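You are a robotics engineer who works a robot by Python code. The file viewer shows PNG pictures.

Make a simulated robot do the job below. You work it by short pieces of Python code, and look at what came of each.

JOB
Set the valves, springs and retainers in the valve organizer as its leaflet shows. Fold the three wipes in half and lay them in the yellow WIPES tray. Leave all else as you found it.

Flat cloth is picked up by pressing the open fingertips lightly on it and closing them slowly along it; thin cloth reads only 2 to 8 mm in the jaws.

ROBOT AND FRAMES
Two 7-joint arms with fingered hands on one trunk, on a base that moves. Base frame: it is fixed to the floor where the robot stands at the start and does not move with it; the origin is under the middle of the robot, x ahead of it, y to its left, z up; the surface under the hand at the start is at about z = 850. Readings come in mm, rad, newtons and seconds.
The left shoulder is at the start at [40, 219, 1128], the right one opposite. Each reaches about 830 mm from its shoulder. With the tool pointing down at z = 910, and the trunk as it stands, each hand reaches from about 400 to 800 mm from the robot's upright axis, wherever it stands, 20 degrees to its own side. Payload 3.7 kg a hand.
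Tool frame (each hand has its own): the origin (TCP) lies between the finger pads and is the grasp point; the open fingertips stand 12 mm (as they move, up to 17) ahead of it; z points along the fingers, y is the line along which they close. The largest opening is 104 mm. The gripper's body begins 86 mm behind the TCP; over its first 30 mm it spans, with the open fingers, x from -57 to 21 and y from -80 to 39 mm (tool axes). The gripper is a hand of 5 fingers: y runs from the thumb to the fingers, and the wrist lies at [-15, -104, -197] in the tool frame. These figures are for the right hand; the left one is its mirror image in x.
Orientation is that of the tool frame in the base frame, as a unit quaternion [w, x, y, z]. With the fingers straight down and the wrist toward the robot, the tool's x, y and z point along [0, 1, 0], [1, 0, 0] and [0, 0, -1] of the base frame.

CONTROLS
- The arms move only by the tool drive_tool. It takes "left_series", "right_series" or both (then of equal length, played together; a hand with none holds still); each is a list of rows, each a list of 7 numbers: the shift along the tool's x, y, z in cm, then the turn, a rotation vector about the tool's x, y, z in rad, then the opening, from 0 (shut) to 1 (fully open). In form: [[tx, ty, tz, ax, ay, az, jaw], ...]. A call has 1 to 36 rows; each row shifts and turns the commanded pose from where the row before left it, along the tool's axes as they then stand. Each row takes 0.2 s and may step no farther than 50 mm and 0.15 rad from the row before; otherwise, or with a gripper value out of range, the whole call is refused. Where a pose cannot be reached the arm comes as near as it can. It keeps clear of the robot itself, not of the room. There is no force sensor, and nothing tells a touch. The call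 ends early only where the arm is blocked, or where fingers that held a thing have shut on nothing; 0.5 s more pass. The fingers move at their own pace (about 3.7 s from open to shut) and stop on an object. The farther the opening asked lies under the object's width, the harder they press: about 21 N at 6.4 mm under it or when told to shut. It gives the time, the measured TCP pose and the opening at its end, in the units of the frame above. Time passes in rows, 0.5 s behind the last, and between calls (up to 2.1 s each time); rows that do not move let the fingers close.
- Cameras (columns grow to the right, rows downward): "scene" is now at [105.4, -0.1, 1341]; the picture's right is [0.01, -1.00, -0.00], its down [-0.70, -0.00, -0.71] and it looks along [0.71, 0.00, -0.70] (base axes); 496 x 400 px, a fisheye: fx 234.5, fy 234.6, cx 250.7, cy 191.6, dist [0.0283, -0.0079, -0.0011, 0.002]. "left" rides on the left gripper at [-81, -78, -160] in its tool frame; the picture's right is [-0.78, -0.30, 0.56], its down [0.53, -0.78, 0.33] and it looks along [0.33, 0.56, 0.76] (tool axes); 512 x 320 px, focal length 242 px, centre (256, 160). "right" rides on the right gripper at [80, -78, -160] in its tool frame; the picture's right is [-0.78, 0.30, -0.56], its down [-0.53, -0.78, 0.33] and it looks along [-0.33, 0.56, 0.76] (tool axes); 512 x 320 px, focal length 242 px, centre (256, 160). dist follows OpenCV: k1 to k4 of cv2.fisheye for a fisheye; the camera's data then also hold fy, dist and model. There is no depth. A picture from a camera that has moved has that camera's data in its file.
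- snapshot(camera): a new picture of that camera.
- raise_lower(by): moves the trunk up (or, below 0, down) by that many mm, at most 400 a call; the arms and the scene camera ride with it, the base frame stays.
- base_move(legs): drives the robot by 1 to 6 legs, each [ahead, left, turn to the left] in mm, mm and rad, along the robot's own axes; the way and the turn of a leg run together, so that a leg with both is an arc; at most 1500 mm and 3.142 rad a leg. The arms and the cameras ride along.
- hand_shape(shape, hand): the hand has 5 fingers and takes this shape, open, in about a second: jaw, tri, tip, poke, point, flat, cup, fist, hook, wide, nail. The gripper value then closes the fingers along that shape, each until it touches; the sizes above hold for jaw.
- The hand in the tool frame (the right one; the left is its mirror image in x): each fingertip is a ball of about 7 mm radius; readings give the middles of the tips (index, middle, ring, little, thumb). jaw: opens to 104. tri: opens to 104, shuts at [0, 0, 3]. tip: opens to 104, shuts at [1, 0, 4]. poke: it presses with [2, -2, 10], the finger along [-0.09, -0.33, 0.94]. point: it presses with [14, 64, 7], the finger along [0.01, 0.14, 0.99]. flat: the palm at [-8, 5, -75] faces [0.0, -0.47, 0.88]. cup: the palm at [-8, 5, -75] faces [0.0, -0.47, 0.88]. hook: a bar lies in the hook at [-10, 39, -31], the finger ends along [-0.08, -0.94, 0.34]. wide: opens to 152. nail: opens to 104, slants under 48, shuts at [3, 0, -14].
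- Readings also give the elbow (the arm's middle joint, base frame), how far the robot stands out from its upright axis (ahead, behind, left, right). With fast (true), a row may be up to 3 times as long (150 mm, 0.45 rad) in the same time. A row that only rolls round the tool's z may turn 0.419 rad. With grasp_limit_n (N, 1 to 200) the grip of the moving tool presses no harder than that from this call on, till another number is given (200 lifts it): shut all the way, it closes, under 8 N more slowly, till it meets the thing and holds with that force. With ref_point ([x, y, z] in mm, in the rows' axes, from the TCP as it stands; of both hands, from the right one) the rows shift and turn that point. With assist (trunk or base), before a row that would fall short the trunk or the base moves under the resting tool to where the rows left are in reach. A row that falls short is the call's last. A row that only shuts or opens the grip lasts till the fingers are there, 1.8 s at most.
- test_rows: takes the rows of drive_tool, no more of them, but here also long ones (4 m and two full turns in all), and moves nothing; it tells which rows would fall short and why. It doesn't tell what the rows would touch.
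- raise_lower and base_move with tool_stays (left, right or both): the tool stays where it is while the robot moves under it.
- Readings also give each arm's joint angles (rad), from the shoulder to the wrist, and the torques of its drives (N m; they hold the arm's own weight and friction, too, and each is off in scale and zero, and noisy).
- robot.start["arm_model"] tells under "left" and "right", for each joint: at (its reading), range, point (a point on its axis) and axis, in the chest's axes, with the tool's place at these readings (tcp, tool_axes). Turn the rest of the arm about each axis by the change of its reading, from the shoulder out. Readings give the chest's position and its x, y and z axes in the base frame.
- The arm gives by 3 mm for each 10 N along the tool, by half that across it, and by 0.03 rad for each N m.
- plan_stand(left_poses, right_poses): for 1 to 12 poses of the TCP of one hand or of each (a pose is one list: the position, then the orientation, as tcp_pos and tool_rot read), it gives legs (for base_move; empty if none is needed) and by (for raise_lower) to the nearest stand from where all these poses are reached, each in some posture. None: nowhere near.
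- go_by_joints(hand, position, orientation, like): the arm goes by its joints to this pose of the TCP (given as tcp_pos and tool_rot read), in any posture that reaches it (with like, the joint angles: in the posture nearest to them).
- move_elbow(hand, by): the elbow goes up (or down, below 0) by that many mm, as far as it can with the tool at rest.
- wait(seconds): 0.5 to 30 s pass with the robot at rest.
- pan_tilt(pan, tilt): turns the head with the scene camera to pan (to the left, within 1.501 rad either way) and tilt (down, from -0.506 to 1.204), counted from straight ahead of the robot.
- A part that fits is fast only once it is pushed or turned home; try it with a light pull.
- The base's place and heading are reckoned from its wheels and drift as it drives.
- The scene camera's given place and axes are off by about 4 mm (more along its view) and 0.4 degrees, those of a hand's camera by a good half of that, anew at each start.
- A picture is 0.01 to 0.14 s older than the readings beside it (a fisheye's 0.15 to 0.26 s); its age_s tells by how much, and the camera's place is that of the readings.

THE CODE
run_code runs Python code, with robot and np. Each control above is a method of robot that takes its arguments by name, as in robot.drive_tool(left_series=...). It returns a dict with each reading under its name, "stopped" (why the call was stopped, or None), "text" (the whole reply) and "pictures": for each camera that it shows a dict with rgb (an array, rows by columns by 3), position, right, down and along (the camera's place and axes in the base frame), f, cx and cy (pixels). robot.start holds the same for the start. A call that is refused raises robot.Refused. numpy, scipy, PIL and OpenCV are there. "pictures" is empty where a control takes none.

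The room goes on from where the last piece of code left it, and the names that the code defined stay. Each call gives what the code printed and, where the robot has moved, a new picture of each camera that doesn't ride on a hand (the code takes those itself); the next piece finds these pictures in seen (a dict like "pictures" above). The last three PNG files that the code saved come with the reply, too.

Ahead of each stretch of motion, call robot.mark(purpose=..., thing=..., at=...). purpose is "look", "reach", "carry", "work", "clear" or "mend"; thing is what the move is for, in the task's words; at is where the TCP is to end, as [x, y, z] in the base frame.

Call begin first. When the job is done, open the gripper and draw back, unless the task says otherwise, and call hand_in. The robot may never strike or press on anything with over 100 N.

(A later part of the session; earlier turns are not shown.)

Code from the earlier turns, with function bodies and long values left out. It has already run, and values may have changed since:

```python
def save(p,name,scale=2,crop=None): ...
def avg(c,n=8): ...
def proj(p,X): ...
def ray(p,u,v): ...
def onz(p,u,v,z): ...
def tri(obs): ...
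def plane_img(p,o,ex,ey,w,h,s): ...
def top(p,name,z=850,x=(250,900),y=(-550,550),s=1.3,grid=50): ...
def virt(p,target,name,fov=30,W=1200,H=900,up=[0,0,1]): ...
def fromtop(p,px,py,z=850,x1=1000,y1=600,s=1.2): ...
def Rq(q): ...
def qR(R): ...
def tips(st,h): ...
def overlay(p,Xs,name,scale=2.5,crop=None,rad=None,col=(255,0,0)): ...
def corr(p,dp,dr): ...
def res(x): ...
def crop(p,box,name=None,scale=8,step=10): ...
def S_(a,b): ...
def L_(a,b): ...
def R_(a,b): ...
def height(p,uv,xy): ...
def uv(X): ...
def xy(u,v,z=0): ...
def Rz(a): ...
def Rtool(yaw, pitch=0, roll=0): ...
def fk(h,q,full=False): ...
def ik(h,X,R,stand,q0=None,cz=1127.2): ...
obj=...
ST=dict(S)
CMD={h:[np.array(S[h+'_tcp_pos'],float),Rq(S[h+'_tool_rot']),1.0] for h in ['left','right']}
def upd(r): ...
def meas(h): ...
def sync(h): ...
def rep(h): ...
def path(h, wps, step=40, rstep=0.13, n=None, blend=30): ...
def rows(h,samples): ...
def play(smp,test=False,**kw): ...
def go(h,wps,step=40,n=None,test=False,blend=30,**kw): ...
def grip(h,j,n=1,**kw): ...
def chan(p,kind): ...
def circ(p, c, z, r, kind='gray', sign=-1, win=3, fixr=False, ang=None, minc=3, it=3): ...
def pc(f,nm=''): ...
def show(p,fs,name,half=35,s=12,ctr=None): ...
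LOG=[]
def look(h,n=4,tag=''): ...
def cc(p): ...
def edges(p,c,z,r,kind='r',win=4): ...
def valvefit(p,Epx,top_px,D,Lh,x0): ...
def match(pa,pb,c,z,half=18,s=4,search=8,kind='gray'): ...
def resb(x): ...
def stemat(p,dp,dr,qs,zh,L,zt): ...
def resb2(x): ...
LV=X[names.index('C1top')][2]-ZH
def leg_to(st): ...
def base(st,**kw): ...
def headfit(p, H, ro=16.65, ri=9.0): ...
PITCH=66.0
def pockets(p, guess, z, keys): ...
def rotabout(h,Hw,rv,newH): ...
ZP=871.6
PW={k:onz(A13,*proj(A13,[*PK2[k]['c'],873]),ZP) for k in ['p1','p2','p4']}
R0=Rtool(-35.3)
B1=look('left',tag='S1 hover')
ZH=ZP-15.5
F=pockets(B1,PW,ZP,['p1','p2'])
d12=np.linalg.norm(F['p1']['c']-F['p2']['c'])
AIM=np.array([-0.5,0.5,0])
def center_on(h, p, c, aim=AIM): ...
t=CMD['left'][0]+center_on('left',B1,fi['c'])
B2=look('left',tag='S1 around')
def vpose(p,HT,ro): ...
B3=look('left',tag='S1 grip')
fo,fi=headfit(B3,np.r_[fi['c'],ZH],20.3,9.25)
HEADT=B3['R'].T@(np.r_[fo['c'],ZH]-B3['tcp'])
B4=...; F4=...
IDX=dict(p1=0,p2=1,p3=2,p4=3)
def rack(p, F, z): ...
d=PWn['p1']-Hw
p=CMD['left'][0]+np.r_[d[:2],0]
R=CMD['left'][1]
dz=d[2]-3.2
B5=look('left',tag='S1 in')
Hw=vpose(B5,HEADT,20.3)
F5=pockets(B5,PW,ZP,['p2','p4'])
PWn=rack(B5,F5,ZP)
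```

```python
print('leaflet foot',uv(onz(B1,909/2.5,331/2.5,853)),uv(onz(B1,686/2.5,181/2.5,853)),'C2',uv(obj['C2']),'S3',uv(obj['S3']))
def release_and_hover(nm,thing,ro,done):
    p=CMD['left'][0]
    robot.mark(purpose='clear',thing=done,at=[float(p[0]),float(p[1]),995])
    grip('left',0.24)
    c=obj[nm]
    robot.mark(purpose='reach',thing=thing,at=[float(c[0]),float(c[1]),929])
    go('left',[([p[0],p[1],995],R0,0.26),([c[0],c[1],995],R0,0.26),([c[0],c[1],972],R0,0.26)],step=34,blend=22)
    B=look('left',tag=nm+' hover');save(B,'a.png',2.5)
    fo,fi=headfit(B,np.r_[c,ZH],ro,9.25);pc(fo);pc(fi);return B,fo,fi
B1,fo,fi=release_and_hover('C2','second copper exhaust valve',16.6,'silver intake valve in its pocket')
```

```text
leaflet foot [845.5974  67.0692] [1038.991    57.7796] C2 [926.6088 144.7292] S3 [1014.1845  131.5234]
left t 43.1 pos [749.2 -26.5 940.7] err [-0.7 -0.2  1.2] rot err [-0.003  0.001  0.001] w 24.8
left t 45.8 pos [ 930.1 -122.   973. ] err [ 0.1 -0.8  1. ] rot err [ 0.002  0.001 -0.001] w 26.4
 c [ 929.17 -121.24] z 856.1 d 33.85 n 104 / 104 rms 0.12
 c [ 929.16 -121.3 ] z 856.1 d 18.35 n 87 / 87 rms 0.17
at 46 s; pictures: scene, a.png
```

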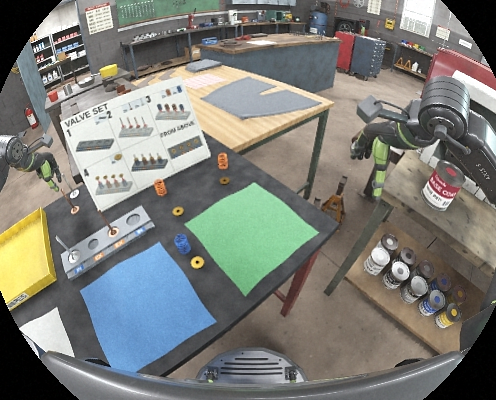

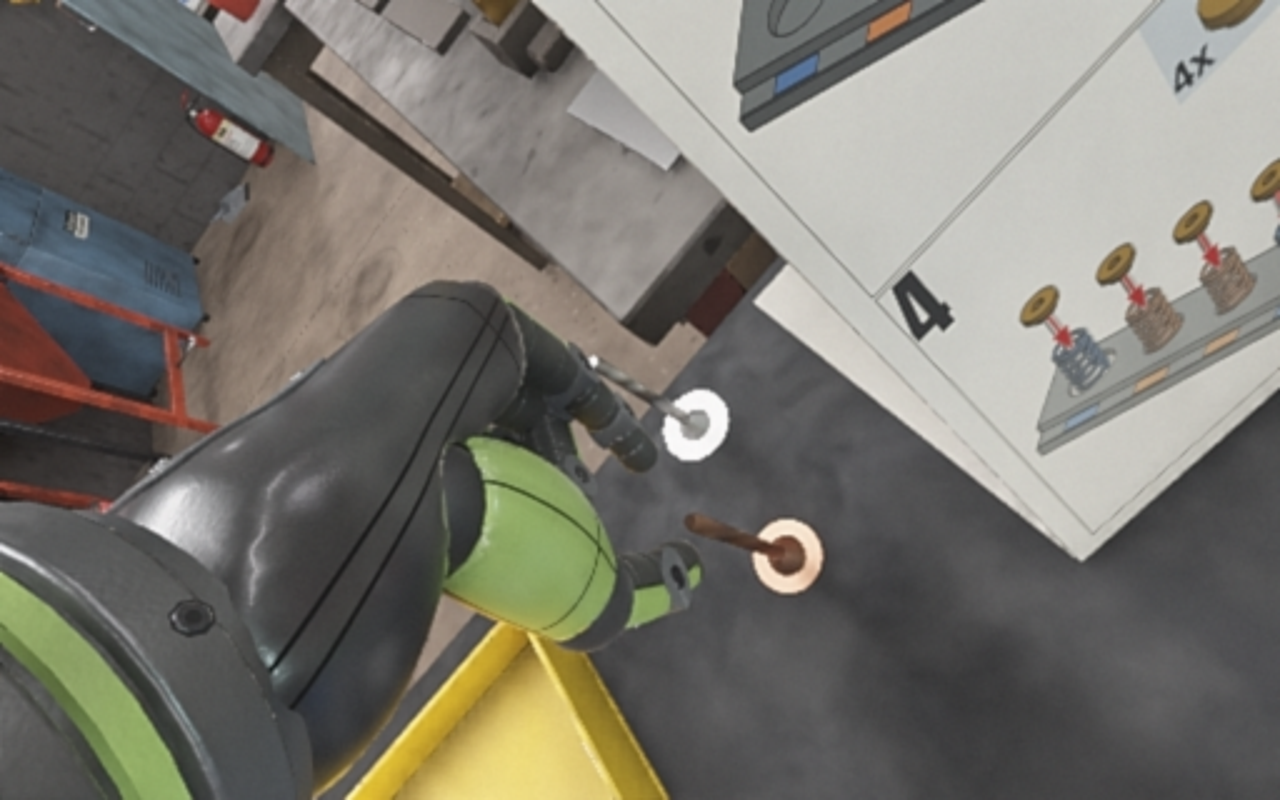

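```python
o_,i_=headfit(B1,np.r_[obj['S3'],ZH],20.3,9.25);pc(o_,'S3');obj['S3']=o_['c']
def descend(B,c,ro,nm):
    t=CMD['left'][0]+center_on('left',B,c);t[2]=ZH+72
    go('left',[(t,None,0.19)],step=18)
    B2=look('left',tag=nm+' around')
    fo,fi=headfit(B2,np.r_[c,ZH],ro,9.25);pc(fo);pc(fi);print(B2['R'].T@(np.r_[fo['c'],ZH]-B2['tcp']))
    print('parallax',tri([(B,*proj(B,[*c,ZH])),(B2,*proj(B2,[*fo['c'],ZH]))]))
    overlay(B2,[[*fo['c'],ZH+LV],[*fo['c'],ZH]],'b.png',rad=3,scale=10,crop=(210,140,330,260))
    return B2,fo,fi
B2,fo,fi=descend(B1,fo['c'],16.6,'C2')
```

```text
S3 c [1009.29 -158.7 ] z 856.1 d 41.34 n 89 / 104 rms 0.19
left t 47.0 pos [ 929.3 -119.9  929.2] err [ 0.4 -0.2  1.1] rot err [ 0.002  0.001 -0.001] w 19.6
 c [ 929.32 -121.63] z 856.1 d 33.77 n 104 / 104 rms 0.1
 c [ 929.03 -121.57] z 856.1 d 18.46 n 87 / 87 rms 0.14
[-1.4651  1.1446 73.0968]
parallax (array([ 928.5916, -121.5352,  857.5909]), [0.2, 0.2])
at 47 s; pictures: scene, b.png
```

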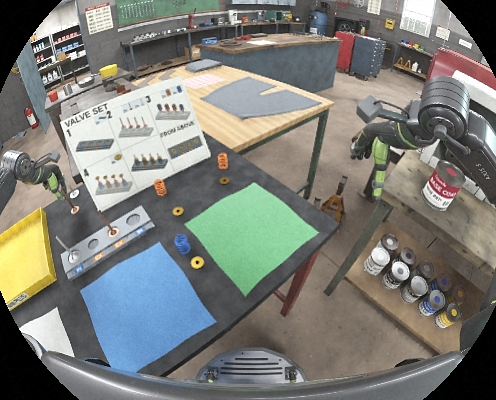

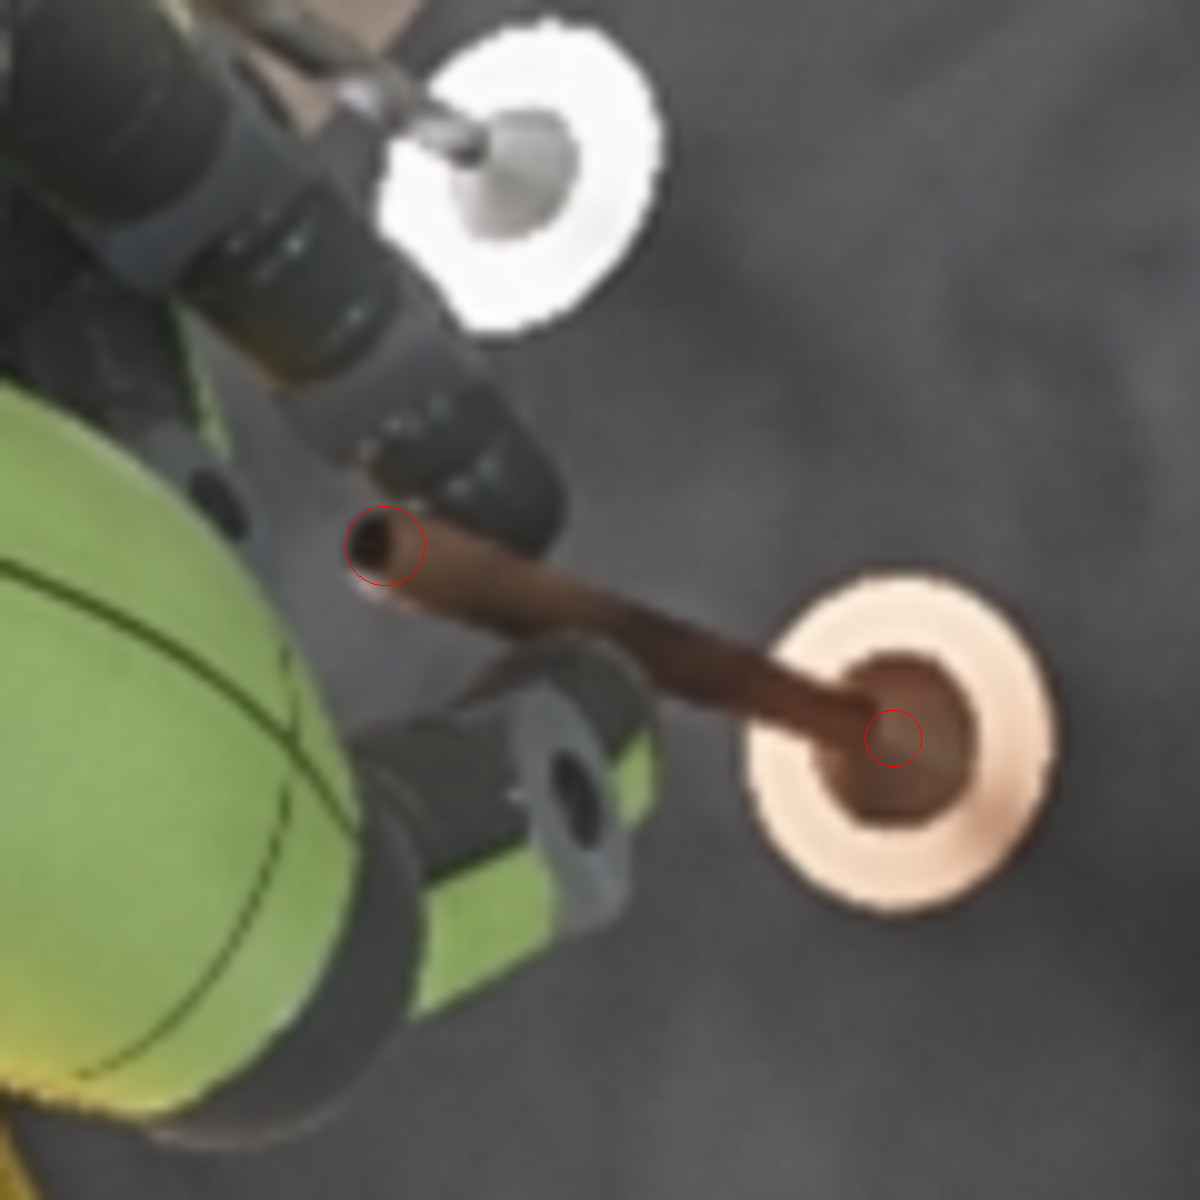

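```python
print(ST['clock'],ST['left_tcp_pos'],ST['left_width'],CMD['left'][0],CMD['left'][2])
B2=look('left',tag='C2 around again')
print('camera vs stored tcp',(B2['R'].T@(LOG[-1]['position']-B2['tcp'])).round(1))
fo,fi=headfit(B2,np.r_[fo['c'],ZH+1],16.6,9.25);pc(fo);pc(fi);print(B2['R'].T@(np.r_[fo['c'],ZH+1]-B2['tcp']))
save(B2,'a.png',2.5)
```

```text
47.0 [929.3, -119.9, 929.2] 19.6 [ 928.9399 -119.7015  928.1   ] 0.19
camera vs stored tcp [ -81.7  -77.6 -159.8]
 c [ 928.84 -121.69] z 857.1 d 33.64 n 104 / 104 rms 0.1
 c [ 928.53 -121.64] z 857.1 d 18.36 n 87 / 87 rms 0.14
[-1.7939  0.7872 72.0971]
at 47 s; pictures: a.png
```

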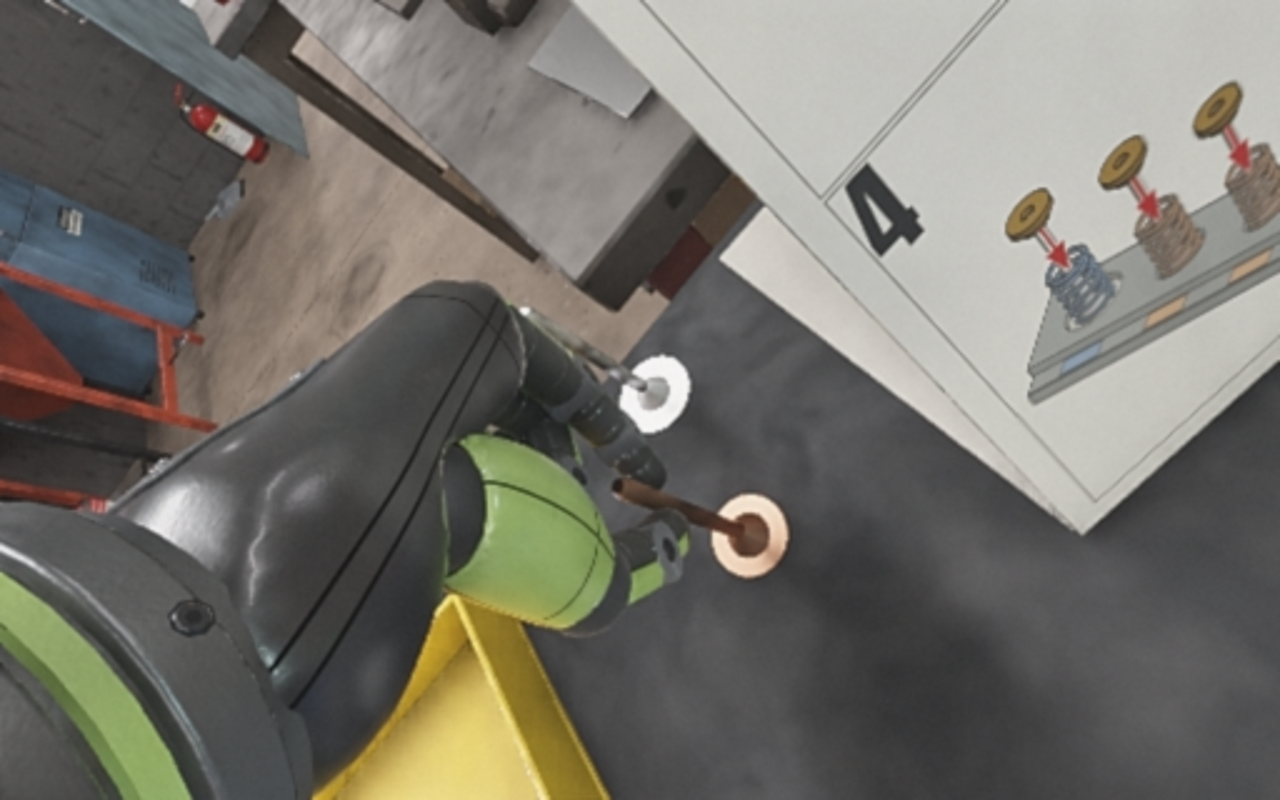

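```python
def close_valve(B,c,zh,ro,nm):
    R=CMD['left'][1];p=CMD['left'][0]+center_on('left',B,c)
    play({'left':[(p,R,0.13),(p,R,0.0),(p,R,0.0)]},grasp_limit_n=7)
    B3=look('left',tag=nm+' grip');fo,fi=headfit(B3,np.r_[c,zh],ro,9.25);HT=B3['R'].T@(np.r_[fo['c'],zh]-B3['tcp']);print('head in tool',HT,ST['left_fingertips'][0],ST['left_fingertips'][4])
    return HT,(2<ST['left_width']<8 and np.linalg.norm(HT[:2])<3)
PW={k:v.copy() for k,v in PWn.items()};print(PW)
HEADT,ok=close_valve(B2,fo['c'],ZH+1,16.6,'C2')
if ok:
    p=CMD['left'][0];R=CMD['left'][1]
    robot.mark(purpose='carry',thing='copper exhaust valve to the left EX pocket',at=[729,-91,941])
    c=PW['p2']-R@np.r_[HEADT[:2],0]
    go('left',[([p[0],p[1],968],R,0.0),([c[0],c[1],968],R,0.0),([c[0],c[1],ZP+8+HEADT[2]],R,0.0)],step=24,blend=18)
    B4=look('left',tag='C2 over p2');Hw=vpose(B4,HEADT,16.6)
    F4=pockets(B4,PW,ZP,['p4']);pc(F4['p4'])
    save(B4,'a.png',2.5);crop(B4,(210,140,340,260),'b.png',10)
```

```text
{'p1': array([748.4969, -27.7284, 871.01  ]), 'p2': array([729.6659, -90.985 , 871.01  ]), 'p3': array([ 710.835 , -154.2416,  871.01  ]), 'p4': array([ 692.004 , -217.4981,  871.01  ])}
left t 48.7 pos [ 928.8 -121.5  929.6] err [ 0.4 -0.7  1.5] rot err [ 0.002  0.001 -0.001] w 2.4
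head in tool [ 0.232   0.9354 72.4987] [-2.0, 7.8, 3.9] [0.3, -8.7, 2.7]
left t 51.5 pos [728.8 -91.1 953.8] err [ 0.  -0.5  1.7] rot err [-0.002 -0.001  0.001] w 1.8
out c [726.05 -89.29] z 881.3028963328056 d 33.32 n 86 / 104 rms 0.16
in  c [725.91 -89.13] z 881.3028963328056 d 18.44 n 86 / 87 rms 0.11
head in tool [-0.01 -3.52 72.49]
 c [ 692.1  -217.28] z 871.6 d 41.85 n 90 / 90 rms 0.11
at 51 s; pictures: scene, a.png, b.png
```

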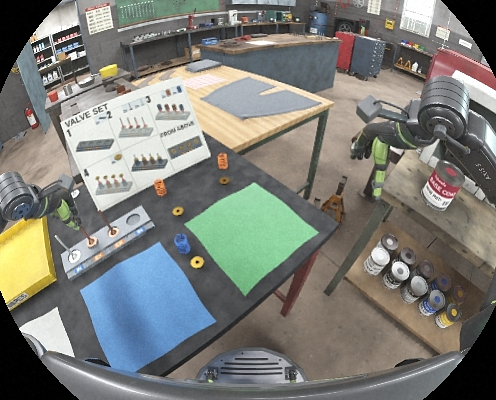

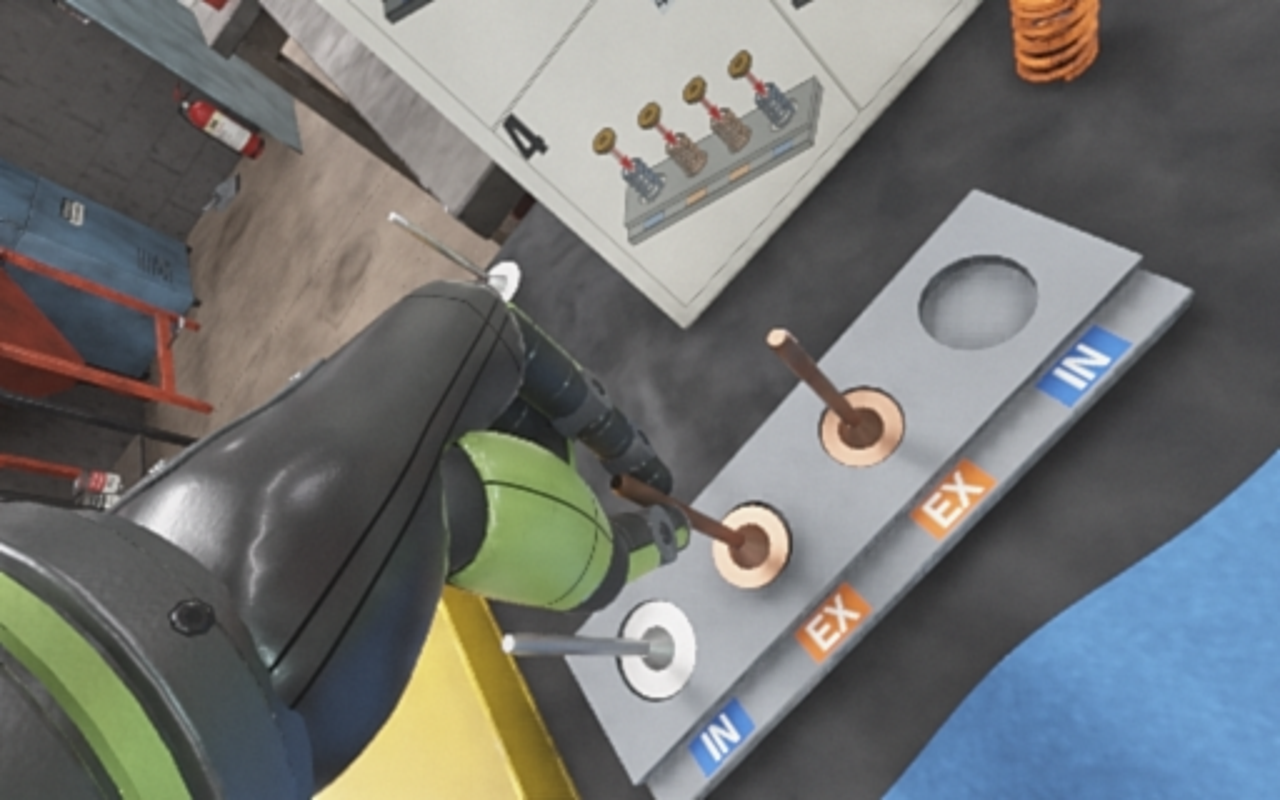

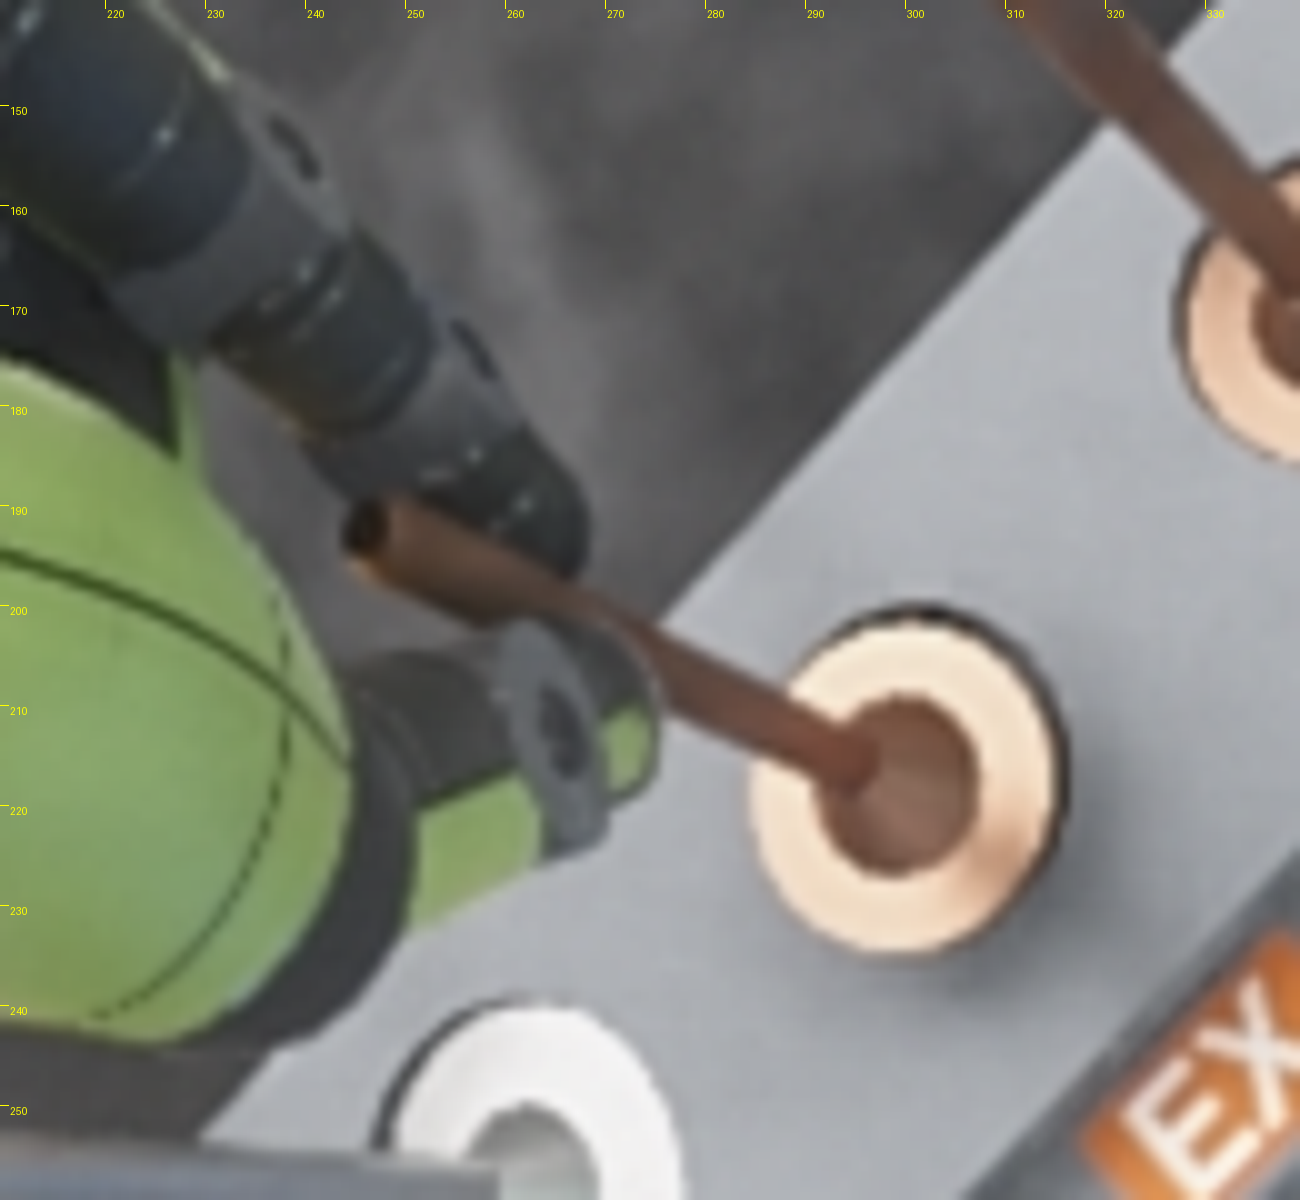

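```python
def ref_pockets(B,key):
    f=pockets(B,PW,871.1,[key])[key];pc(f,key);d=np.r_[f['c'],871.1]-PW[key];return {k:v+d for k,v in PW.items()}
Pn=ref_pockets(B4,'p4')
pin=B4['tcp']+B4['R']@np.array([-0.5,0.8,3]);n=(pin-Hw)/np.linalg.norm(pin-Hw);rv=np.cross(n,[0,0,1])
p,R=rotabout('left',Hw,rv*0.9,Pn['p2']+[0,0,6])
go('left',[(p,R,0.0)],n=3)
HT=B4['R'].T@(Hw-B4['tcp'])
B5=look('left',tag='C2 at rim');Hw=vpose(B5,HT,16.6);Pn=ref_pockets(B5,'p4');d=Pn['p2']-Hw;print(d)
def insert(d):
    p=CMD['left'][0]+np.r_[d[:2],0];R=CMD['left'][1];dz=d[2]-3.2
    play({'left':[(p+[0,0,-1],R,0),(p+[0,0,dz*0.4],R,0),(p+[0,0,dz*0.75],R,0),(p+[0,0,dz],R,0)]})
if np.linalg.norm(d[:2])<2.5:
    insert(d)
    B6=look('left',tag='C2 in');Hw=vpose(B6,HT,16.6);Pn=ref_pockets(B6,'p4');print(Pn['p2']-Hw)
    crop(B6,(210,140,340,260),'b.png',10)
```

```text
p4 c [ 692.26 -217.51] z 871.1 d 41.93 n 90 / 90 rms 0.11
left t 52.3 pos [729.6 -90.4 949.4] err [-0.2 -0.5  1.4] rot err [ 0.001 -0.004  0.002] w 1.8
out c [729.48 -91.17] z 876.826665791251 d 33.23 n 97 / 104 rms 0.14
in  c [729.5 -91.1] z 876.826665791251 d 18.45 n 87 / 87 rms 0.1
head in tool [-0.47 -3.82 72.47]
p4 c [ 692.77 -218.21] z 871.1 d 42.07 n 89 / 90 rms 0.14
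[ 0.9417 -0.557  -5.7267]
left t 54.0 pos [730.9 -90.8 940.7] err [ 0.2 -0.4  1.7] rot err [ 0.001 -0.004  0.002] w 1.8
out c [730.67 -91.28] z 868.1266657912511 d 33.03 n 101 / 104 rms 0.16
in  c [730.41 -91.46] z 868.1266657912511 d 18.54 n 87 / 87 rms 0.11
head in tool [-0.48 -4.12 72.46]
p4 c [ 692.34 -217.79] z 871.1 d 42.0 n 90 / 90 rms 0.13
[-0.5339  0.0912  2.9733]
at 54 s; pictures: scene, b.png
```

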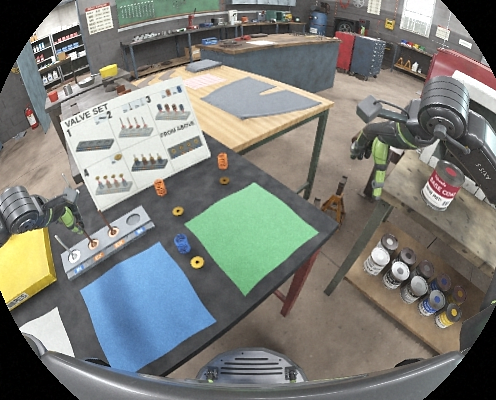

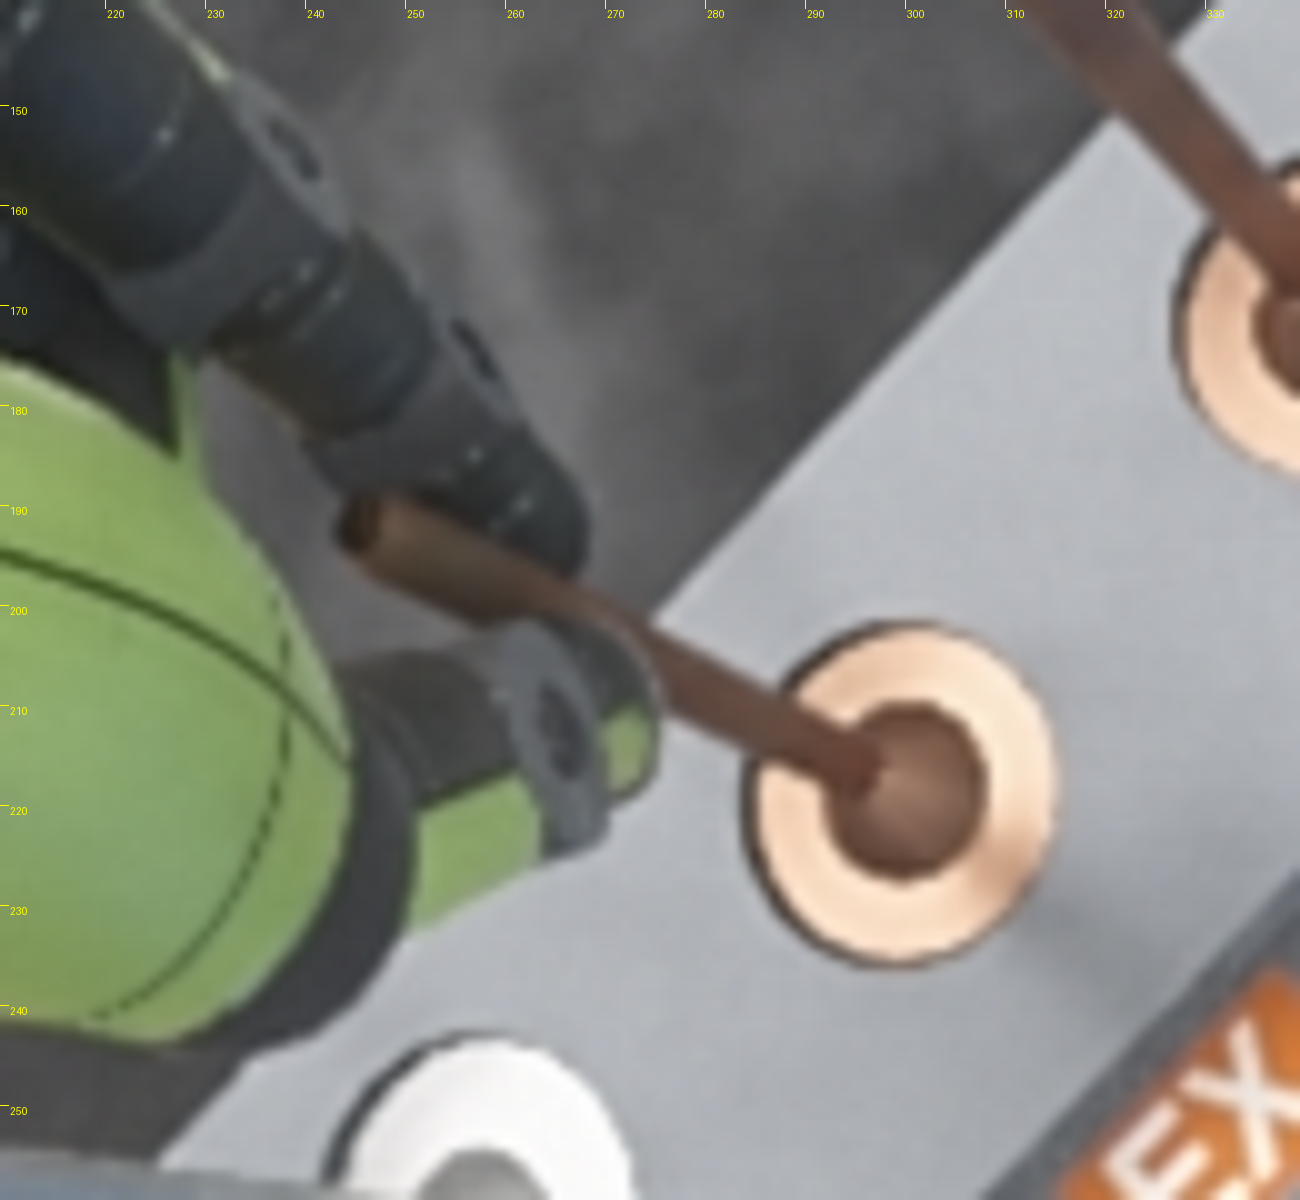

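```python
REF=B6;REFP=Pn
c=obj['S3'];p=CMD['left'][0]
go('left',[([p[0],p[1],995],R0,0.26),([c[0],c[1],995],R0,0.26),([c[0],c[1],928],R0,0.26)],step=34,blend=22,test=True)
```

```text
every row is in reach
left fingertips at the last pose, as now bent (base frame): [[1015.0, -165.0, 925.0], [1013.0, -151.0, 987.0], [1021.0, -136.0, 994.0], [1027.0, -125.0, 999.0], [1002.0, -154.0, 926.0]]
at 54 s; pictures: scene
```

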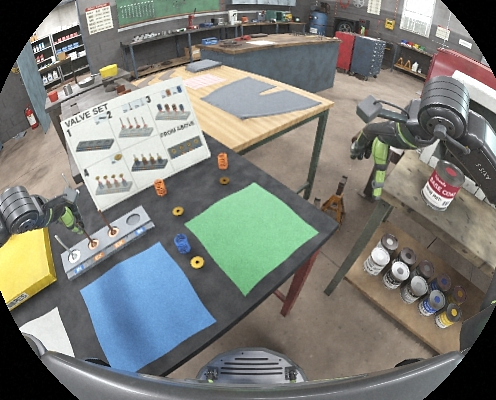

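```python
B1,fo,fi=release_and_hover('S3','far silver intake valve',20.3,'copper exhaust valve in its pocket')
print(ST['left_elbow'],ST['chest position'])
```

```text
left t 55.5 pos [731.6 -91.  939.8] err [ 0.9 -0.6  0.8] rot err [ 0.001 -0.004  0.002] w 23.8
left t 58.6 pos [1010.  -158.7  971.8] err [ 0.7  0.  -0.2] rot err [-0.001  0.002 -0.001] w 24.6
 c [1007.25 -159.65] z 856.1 d 40.96 n 102 / 104 rms 0.17
 c [1006.93 -159.63] z 856.1 d 18.31 n 87 / 87 rms 0.12
[695.9, 80.0, 1111.1] [172.2, 18.4, 1126.7]
at 59 s; pictures: scene, a.png
```

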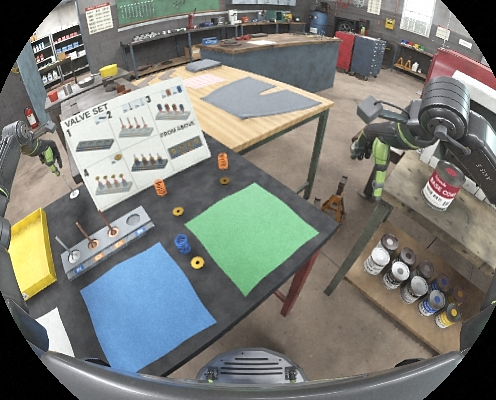

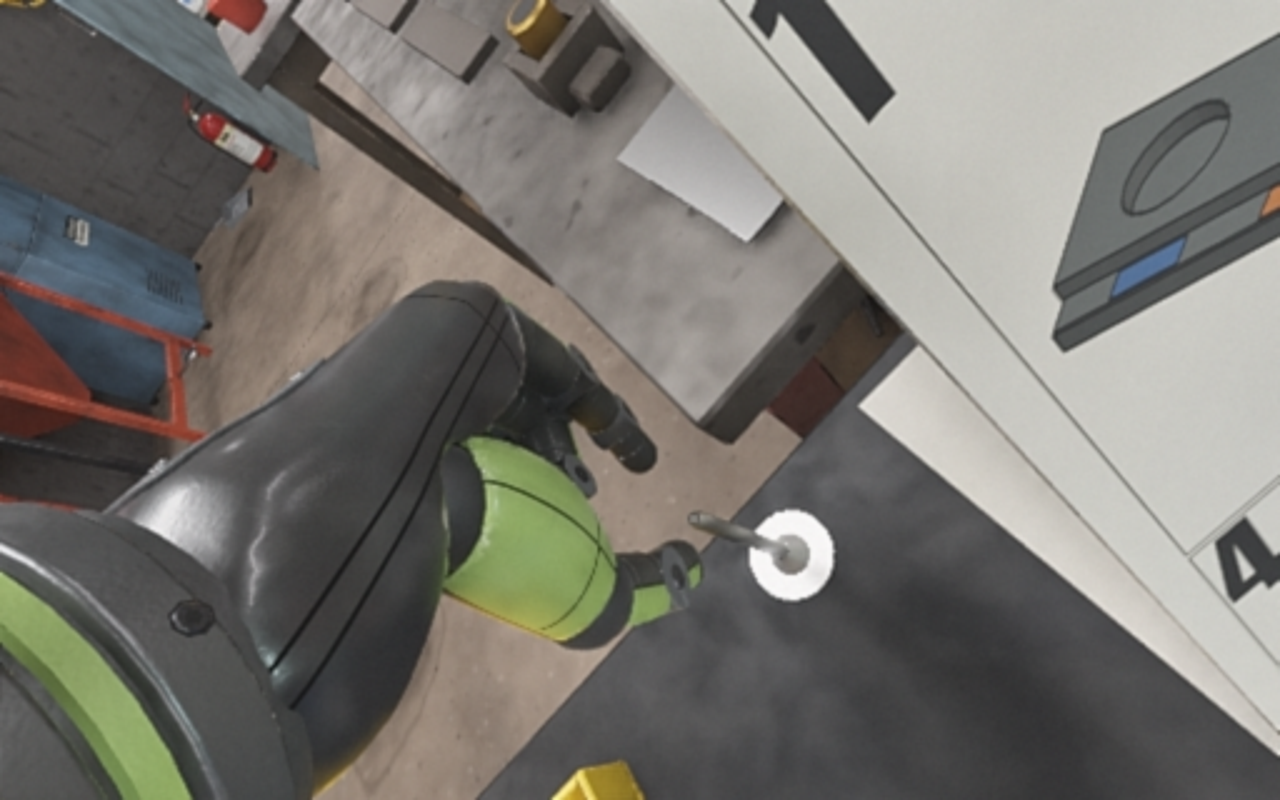

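```python
bh=[cc(p) for p in LOG if p['tag']=='C2 hover'][0];ba=[cc(p) for p in LOG if p['tag']=='C2 around again'][0]
X,e=tri([(B1,1190/2.5-.5,556/2.5-.5),(bh,876/2.5-.5,297/2.5-.5),(ba,824/2.5-.5,199/2.5-.5)]);print(uv(X),X[2],e)
a=np.array([845.6,853]);b=np.array([uv(X)[0],X[2]]);t=(b-a)/np.linalg.norm(b-a);print('lean',np.degrees(np.arctan2(t[0],t[1])))
cam=np.array([uv(B1['position'])[0],B1['position'][2]-44]);print('camera uv',uv(B1['position']),'distance to the leaflet plane when down',np.cross(t,cam-a))
```

```text
[911.0571  53.6128] 979.5473642542945 [0.6, 0.1, 0.5]
lean 27.35045252192554
camera uv [910.4895  81.3586] distance to the leaflet plane when down 50.96730560707013
at 59 s; pictures: none, as the robot has not moved
```

```python
ZH=857.3
fo,fi=headfit(B1,np.r_[fo['c'],ZH],20.3,9.25)
B2,fo,fi=descend(B1,fo['c'],20.3,'S3')
print(height(B2,(210+36.5-.5,140+55.5-.5),fo['c']))
```

```text
left t 60.4 pos [1006.6 -158.3  930.6] err [0.7 0.7 1.3] rot err [ 0.003 -0.001  0.001] w 18.0
 c [1007.65 -159.5 ] z 857.3 d 40.86 n 101 / 104 rms 0.15
 c [1007.37 -159.43] z 857.3 d 18.46 n 85 / 87 rms 0.13
[-0.5676  1.613  73.2974]
parallax (array([1002.8237, -160.318 ,  867.1683]), [0.1, 0.1])
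(np.float64(948.75), np.float64(0.7814014943423154))
at 60 s; pictures: scene, b.png
```

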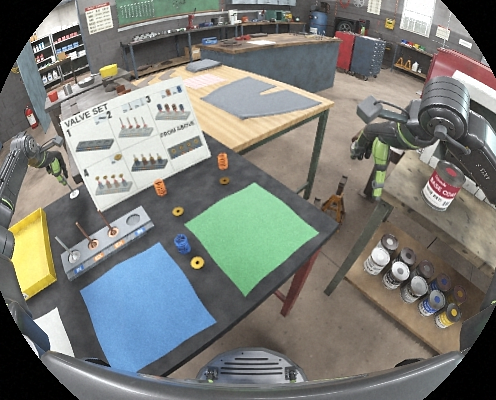

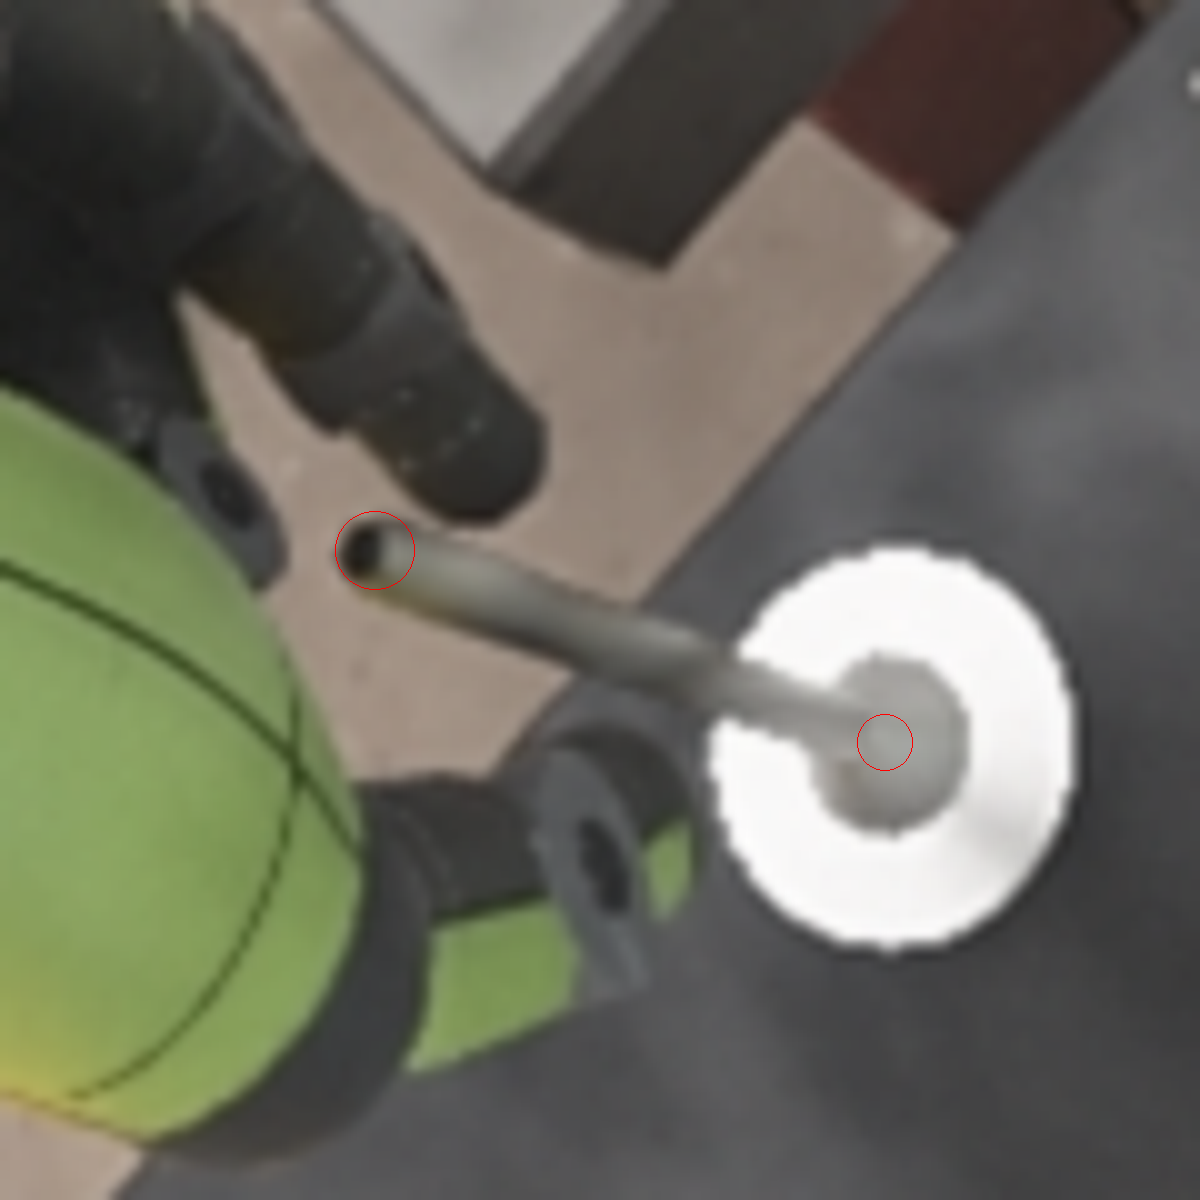

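```python
HEADT,ok=close_valve(B2,fo['c'],ZH,20.3,'S3')
if ok:
    p=CMD['left'][0];R=CMD['left'][1]
    robot.mark(purpose='carry',thing='silver intake valve to the right IN pocket',at=[692,-218,941])
    c=PW['p4']-R@np.r_[HEADT[:2],0]
    go('left',[([p[0],p[1],972],R,0.0),(xy(790,125,975),R,0.0),(xy(782,5,975),R,0.0),([c[0],c[1],970],R,0.0),([c[0],c[1],ZP+8+HEADT[2]],R,0.0)],step=26,blend=35)
    B4=look('left',tag='S3 over p4');Hw=vpose(B4,HEADT,20.3)
    save(B4,'a.png',2.5);crop(B4,(210,140,340,260),'b.png',10)
    ax=(PW['p4']-PW['p1'])/198;nx=np.array([-ax[1],ax[0],0])
    FE={'farR':REFP['p4']+ax*42+nx*35,'nearR':REFP['p4']+ax*42-nx*35,'lab':REFP['p4']-nx*48-[0,0,7],'p3':REFP['p3']}
    for k,X in FE.items():
        Y,m=match(REF,B4,X[:2],X[2],half=14 if k!='lab' else 18);print(k,(Y-X).round(2),round(m,3))
```

```text
left t 62.3 pos [1007.  -159.   931.2] err [0.1 0.5 1.9] rot err [ 0.003 -0.001  0.001] w 0.2
head in tool [ 0.0617 -2.9034 73.9029] [-2.9, 6.0, 4.7] [-0.2, -10.9, 3.0]
at 62 s; pictures: scene
```

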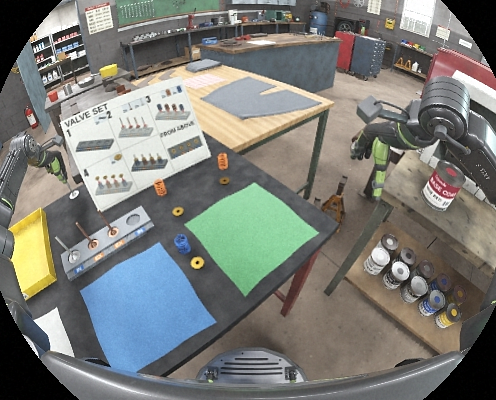

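```python
B3=look('left',tag='S3 grip check');fo,fi=headfit(B3,np.r_[fo['c'],ZH],20.3,9.25);pc(fo);pc(fi);print(B3['R'].T@(np.r_[fo['c'],ZH]-B3['tcp']))
overlay(B3,list(tips(ST,'left')[[0,4]]),'a.png',rad=7,scale=10,crop=(210,140,330,260))
overlay(B3,[[*fo['c'],ZH+LV],[*fo['c'],ZH]],'b.png',rad=3,scale=10,crop=(210,140,330,260))
```

```text
c [1004.72 -157.08] z 857.3 d 40.57 n 97 / 104 rms 0.17
 c [1004.63 -157.06] z 857.3 d 18.41 n 84 / 87 rms 0.17
[ 0.0538 -2.9081 73.9029]
at 62 s; pictures: a.png, b.png
```

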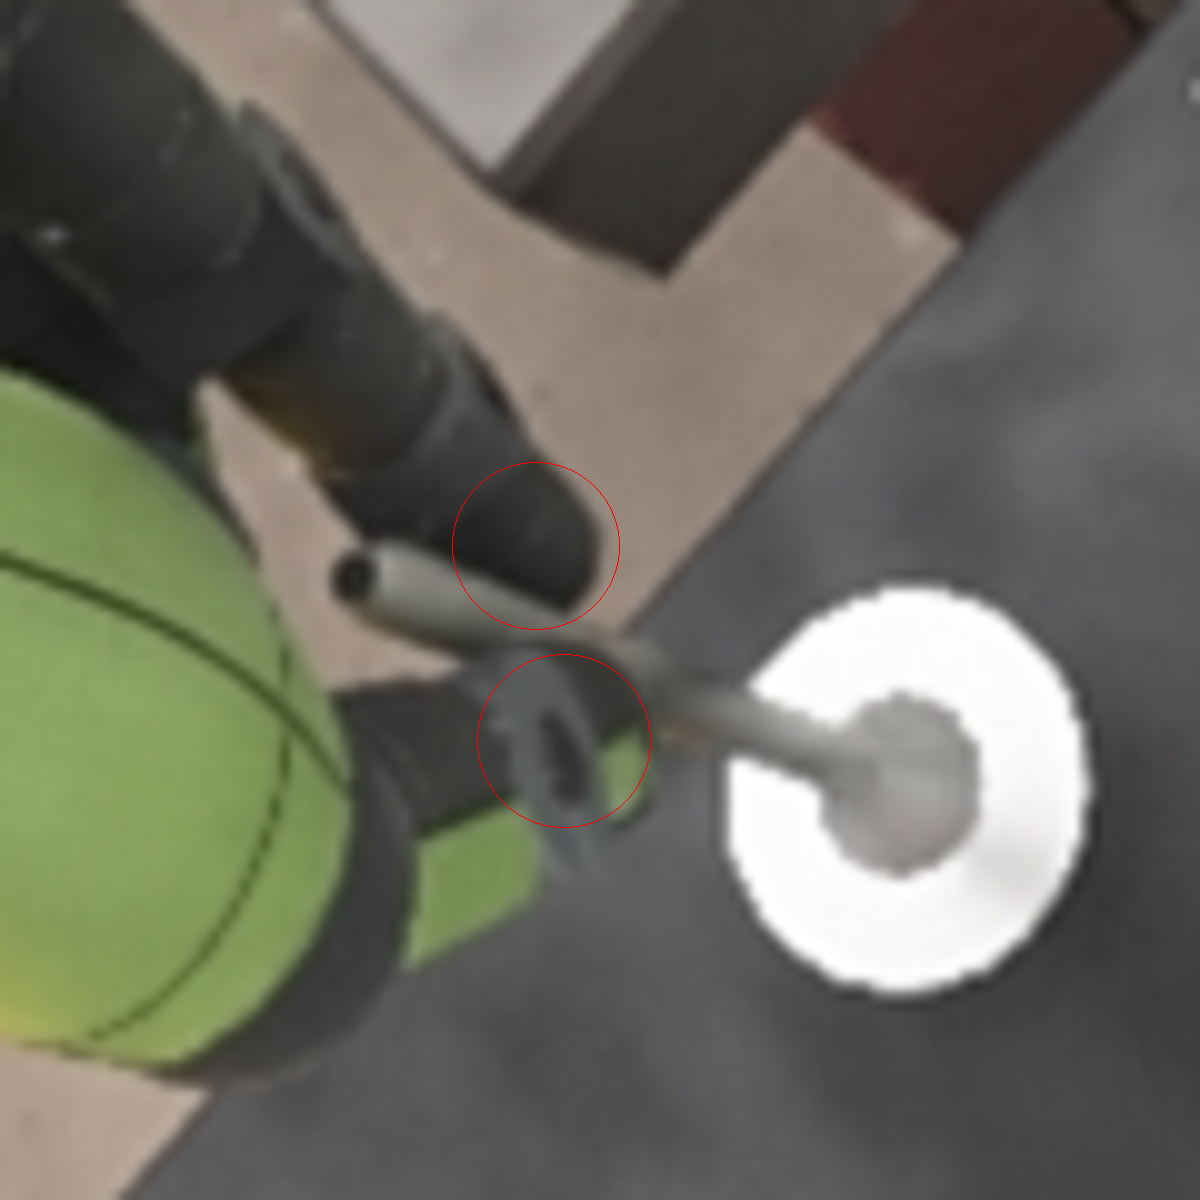

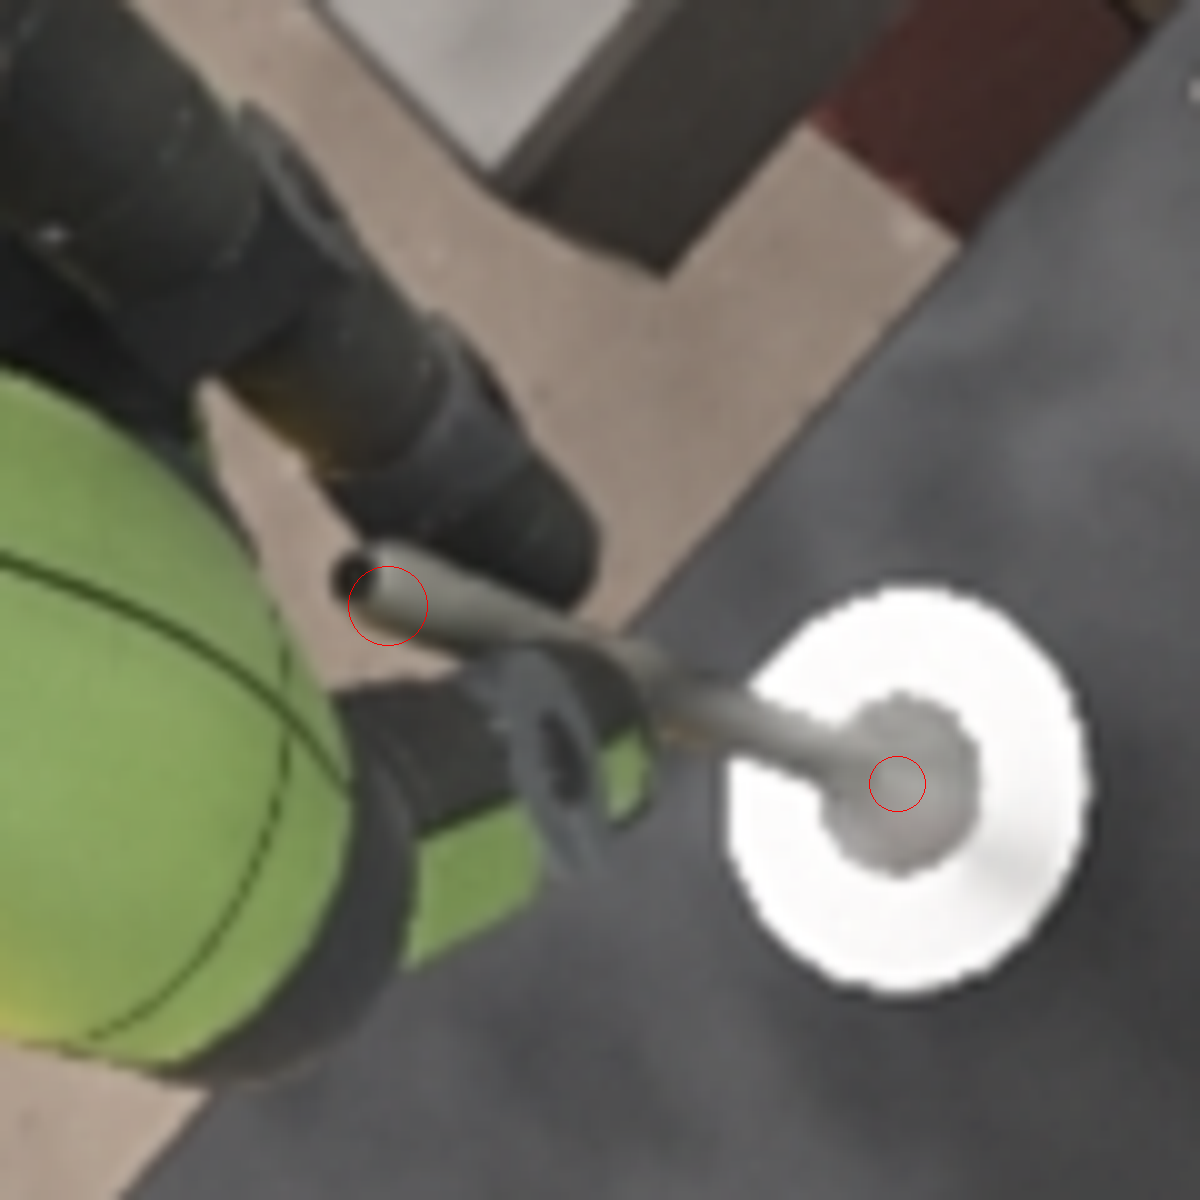

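```python
p=CMD['left'][0];R=CMD['left'][1]
robot.mark(purpose='carry',thing='silver intake valve to the right IN pocket',at=[692,-218,941])
c=PW['p4']-R@np.r_[HEADT[:2],0]
go('left',[([p[0]-8,p[1]+3,972],R,0.0),(xy(790,125,975),R,0.0),(xy(782,5,975),R,0.0),([c[0],c[1],970],R,0.0),([c[0],c[1],ZP+9+HEADT[2]],R,0.0)],step=26,blend=35)
B4=look('left',tag='S3 over p4');save(B4,'a.png',2.5);crop(B4,(210,140,340,260),'b.png',10)
Hw=vpose(B4,HEADT,20.3)
ax=(PW['p4']-PW['p1'])/198;nx=np.array([-ax[1],ax[0],0])
FE={'farR':REFP['p4']+ax*42+nx*35,'nearR':REFP['p4']+ax*42-nx*35,'lab':REFP['p4']-nx*48-[0,0,7]}
def refshift(B):
    D=[]
    for k,X in FE.items():
        Y,m=match(REF,B,X[:2],X[2],half=14 if k!='lab' else 18);print(k,(Y-X).round(2),round(m,3));D.append(Y-X)
    return np.array(D)
D=refshift(B4)
```

```text
left t 67.1 pos [ 694.9 -219.2  956.4] err [0.6 0.  1.9] rot err [-0.001 -0.003  0.004] w 1.2
out c [ 690.18 -215.18] z 882.4895686414318 d 40.21 n 89 / 104 rms 0.2
in  c [ 690.28 -215.01] z 882.4895686414318 d 18.47 n 83 / 87 rms 0.17
head in tool [ 0.61 -6.38 73.89]
farR [-0.81  0.84  0.  ] 0.994
nearR [-0.54  0.07  0.  ] 0.863
lab [-1.01  0.51  0.  ] 0.977
at 67 s; pictures: scene, a.png, b.png
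```

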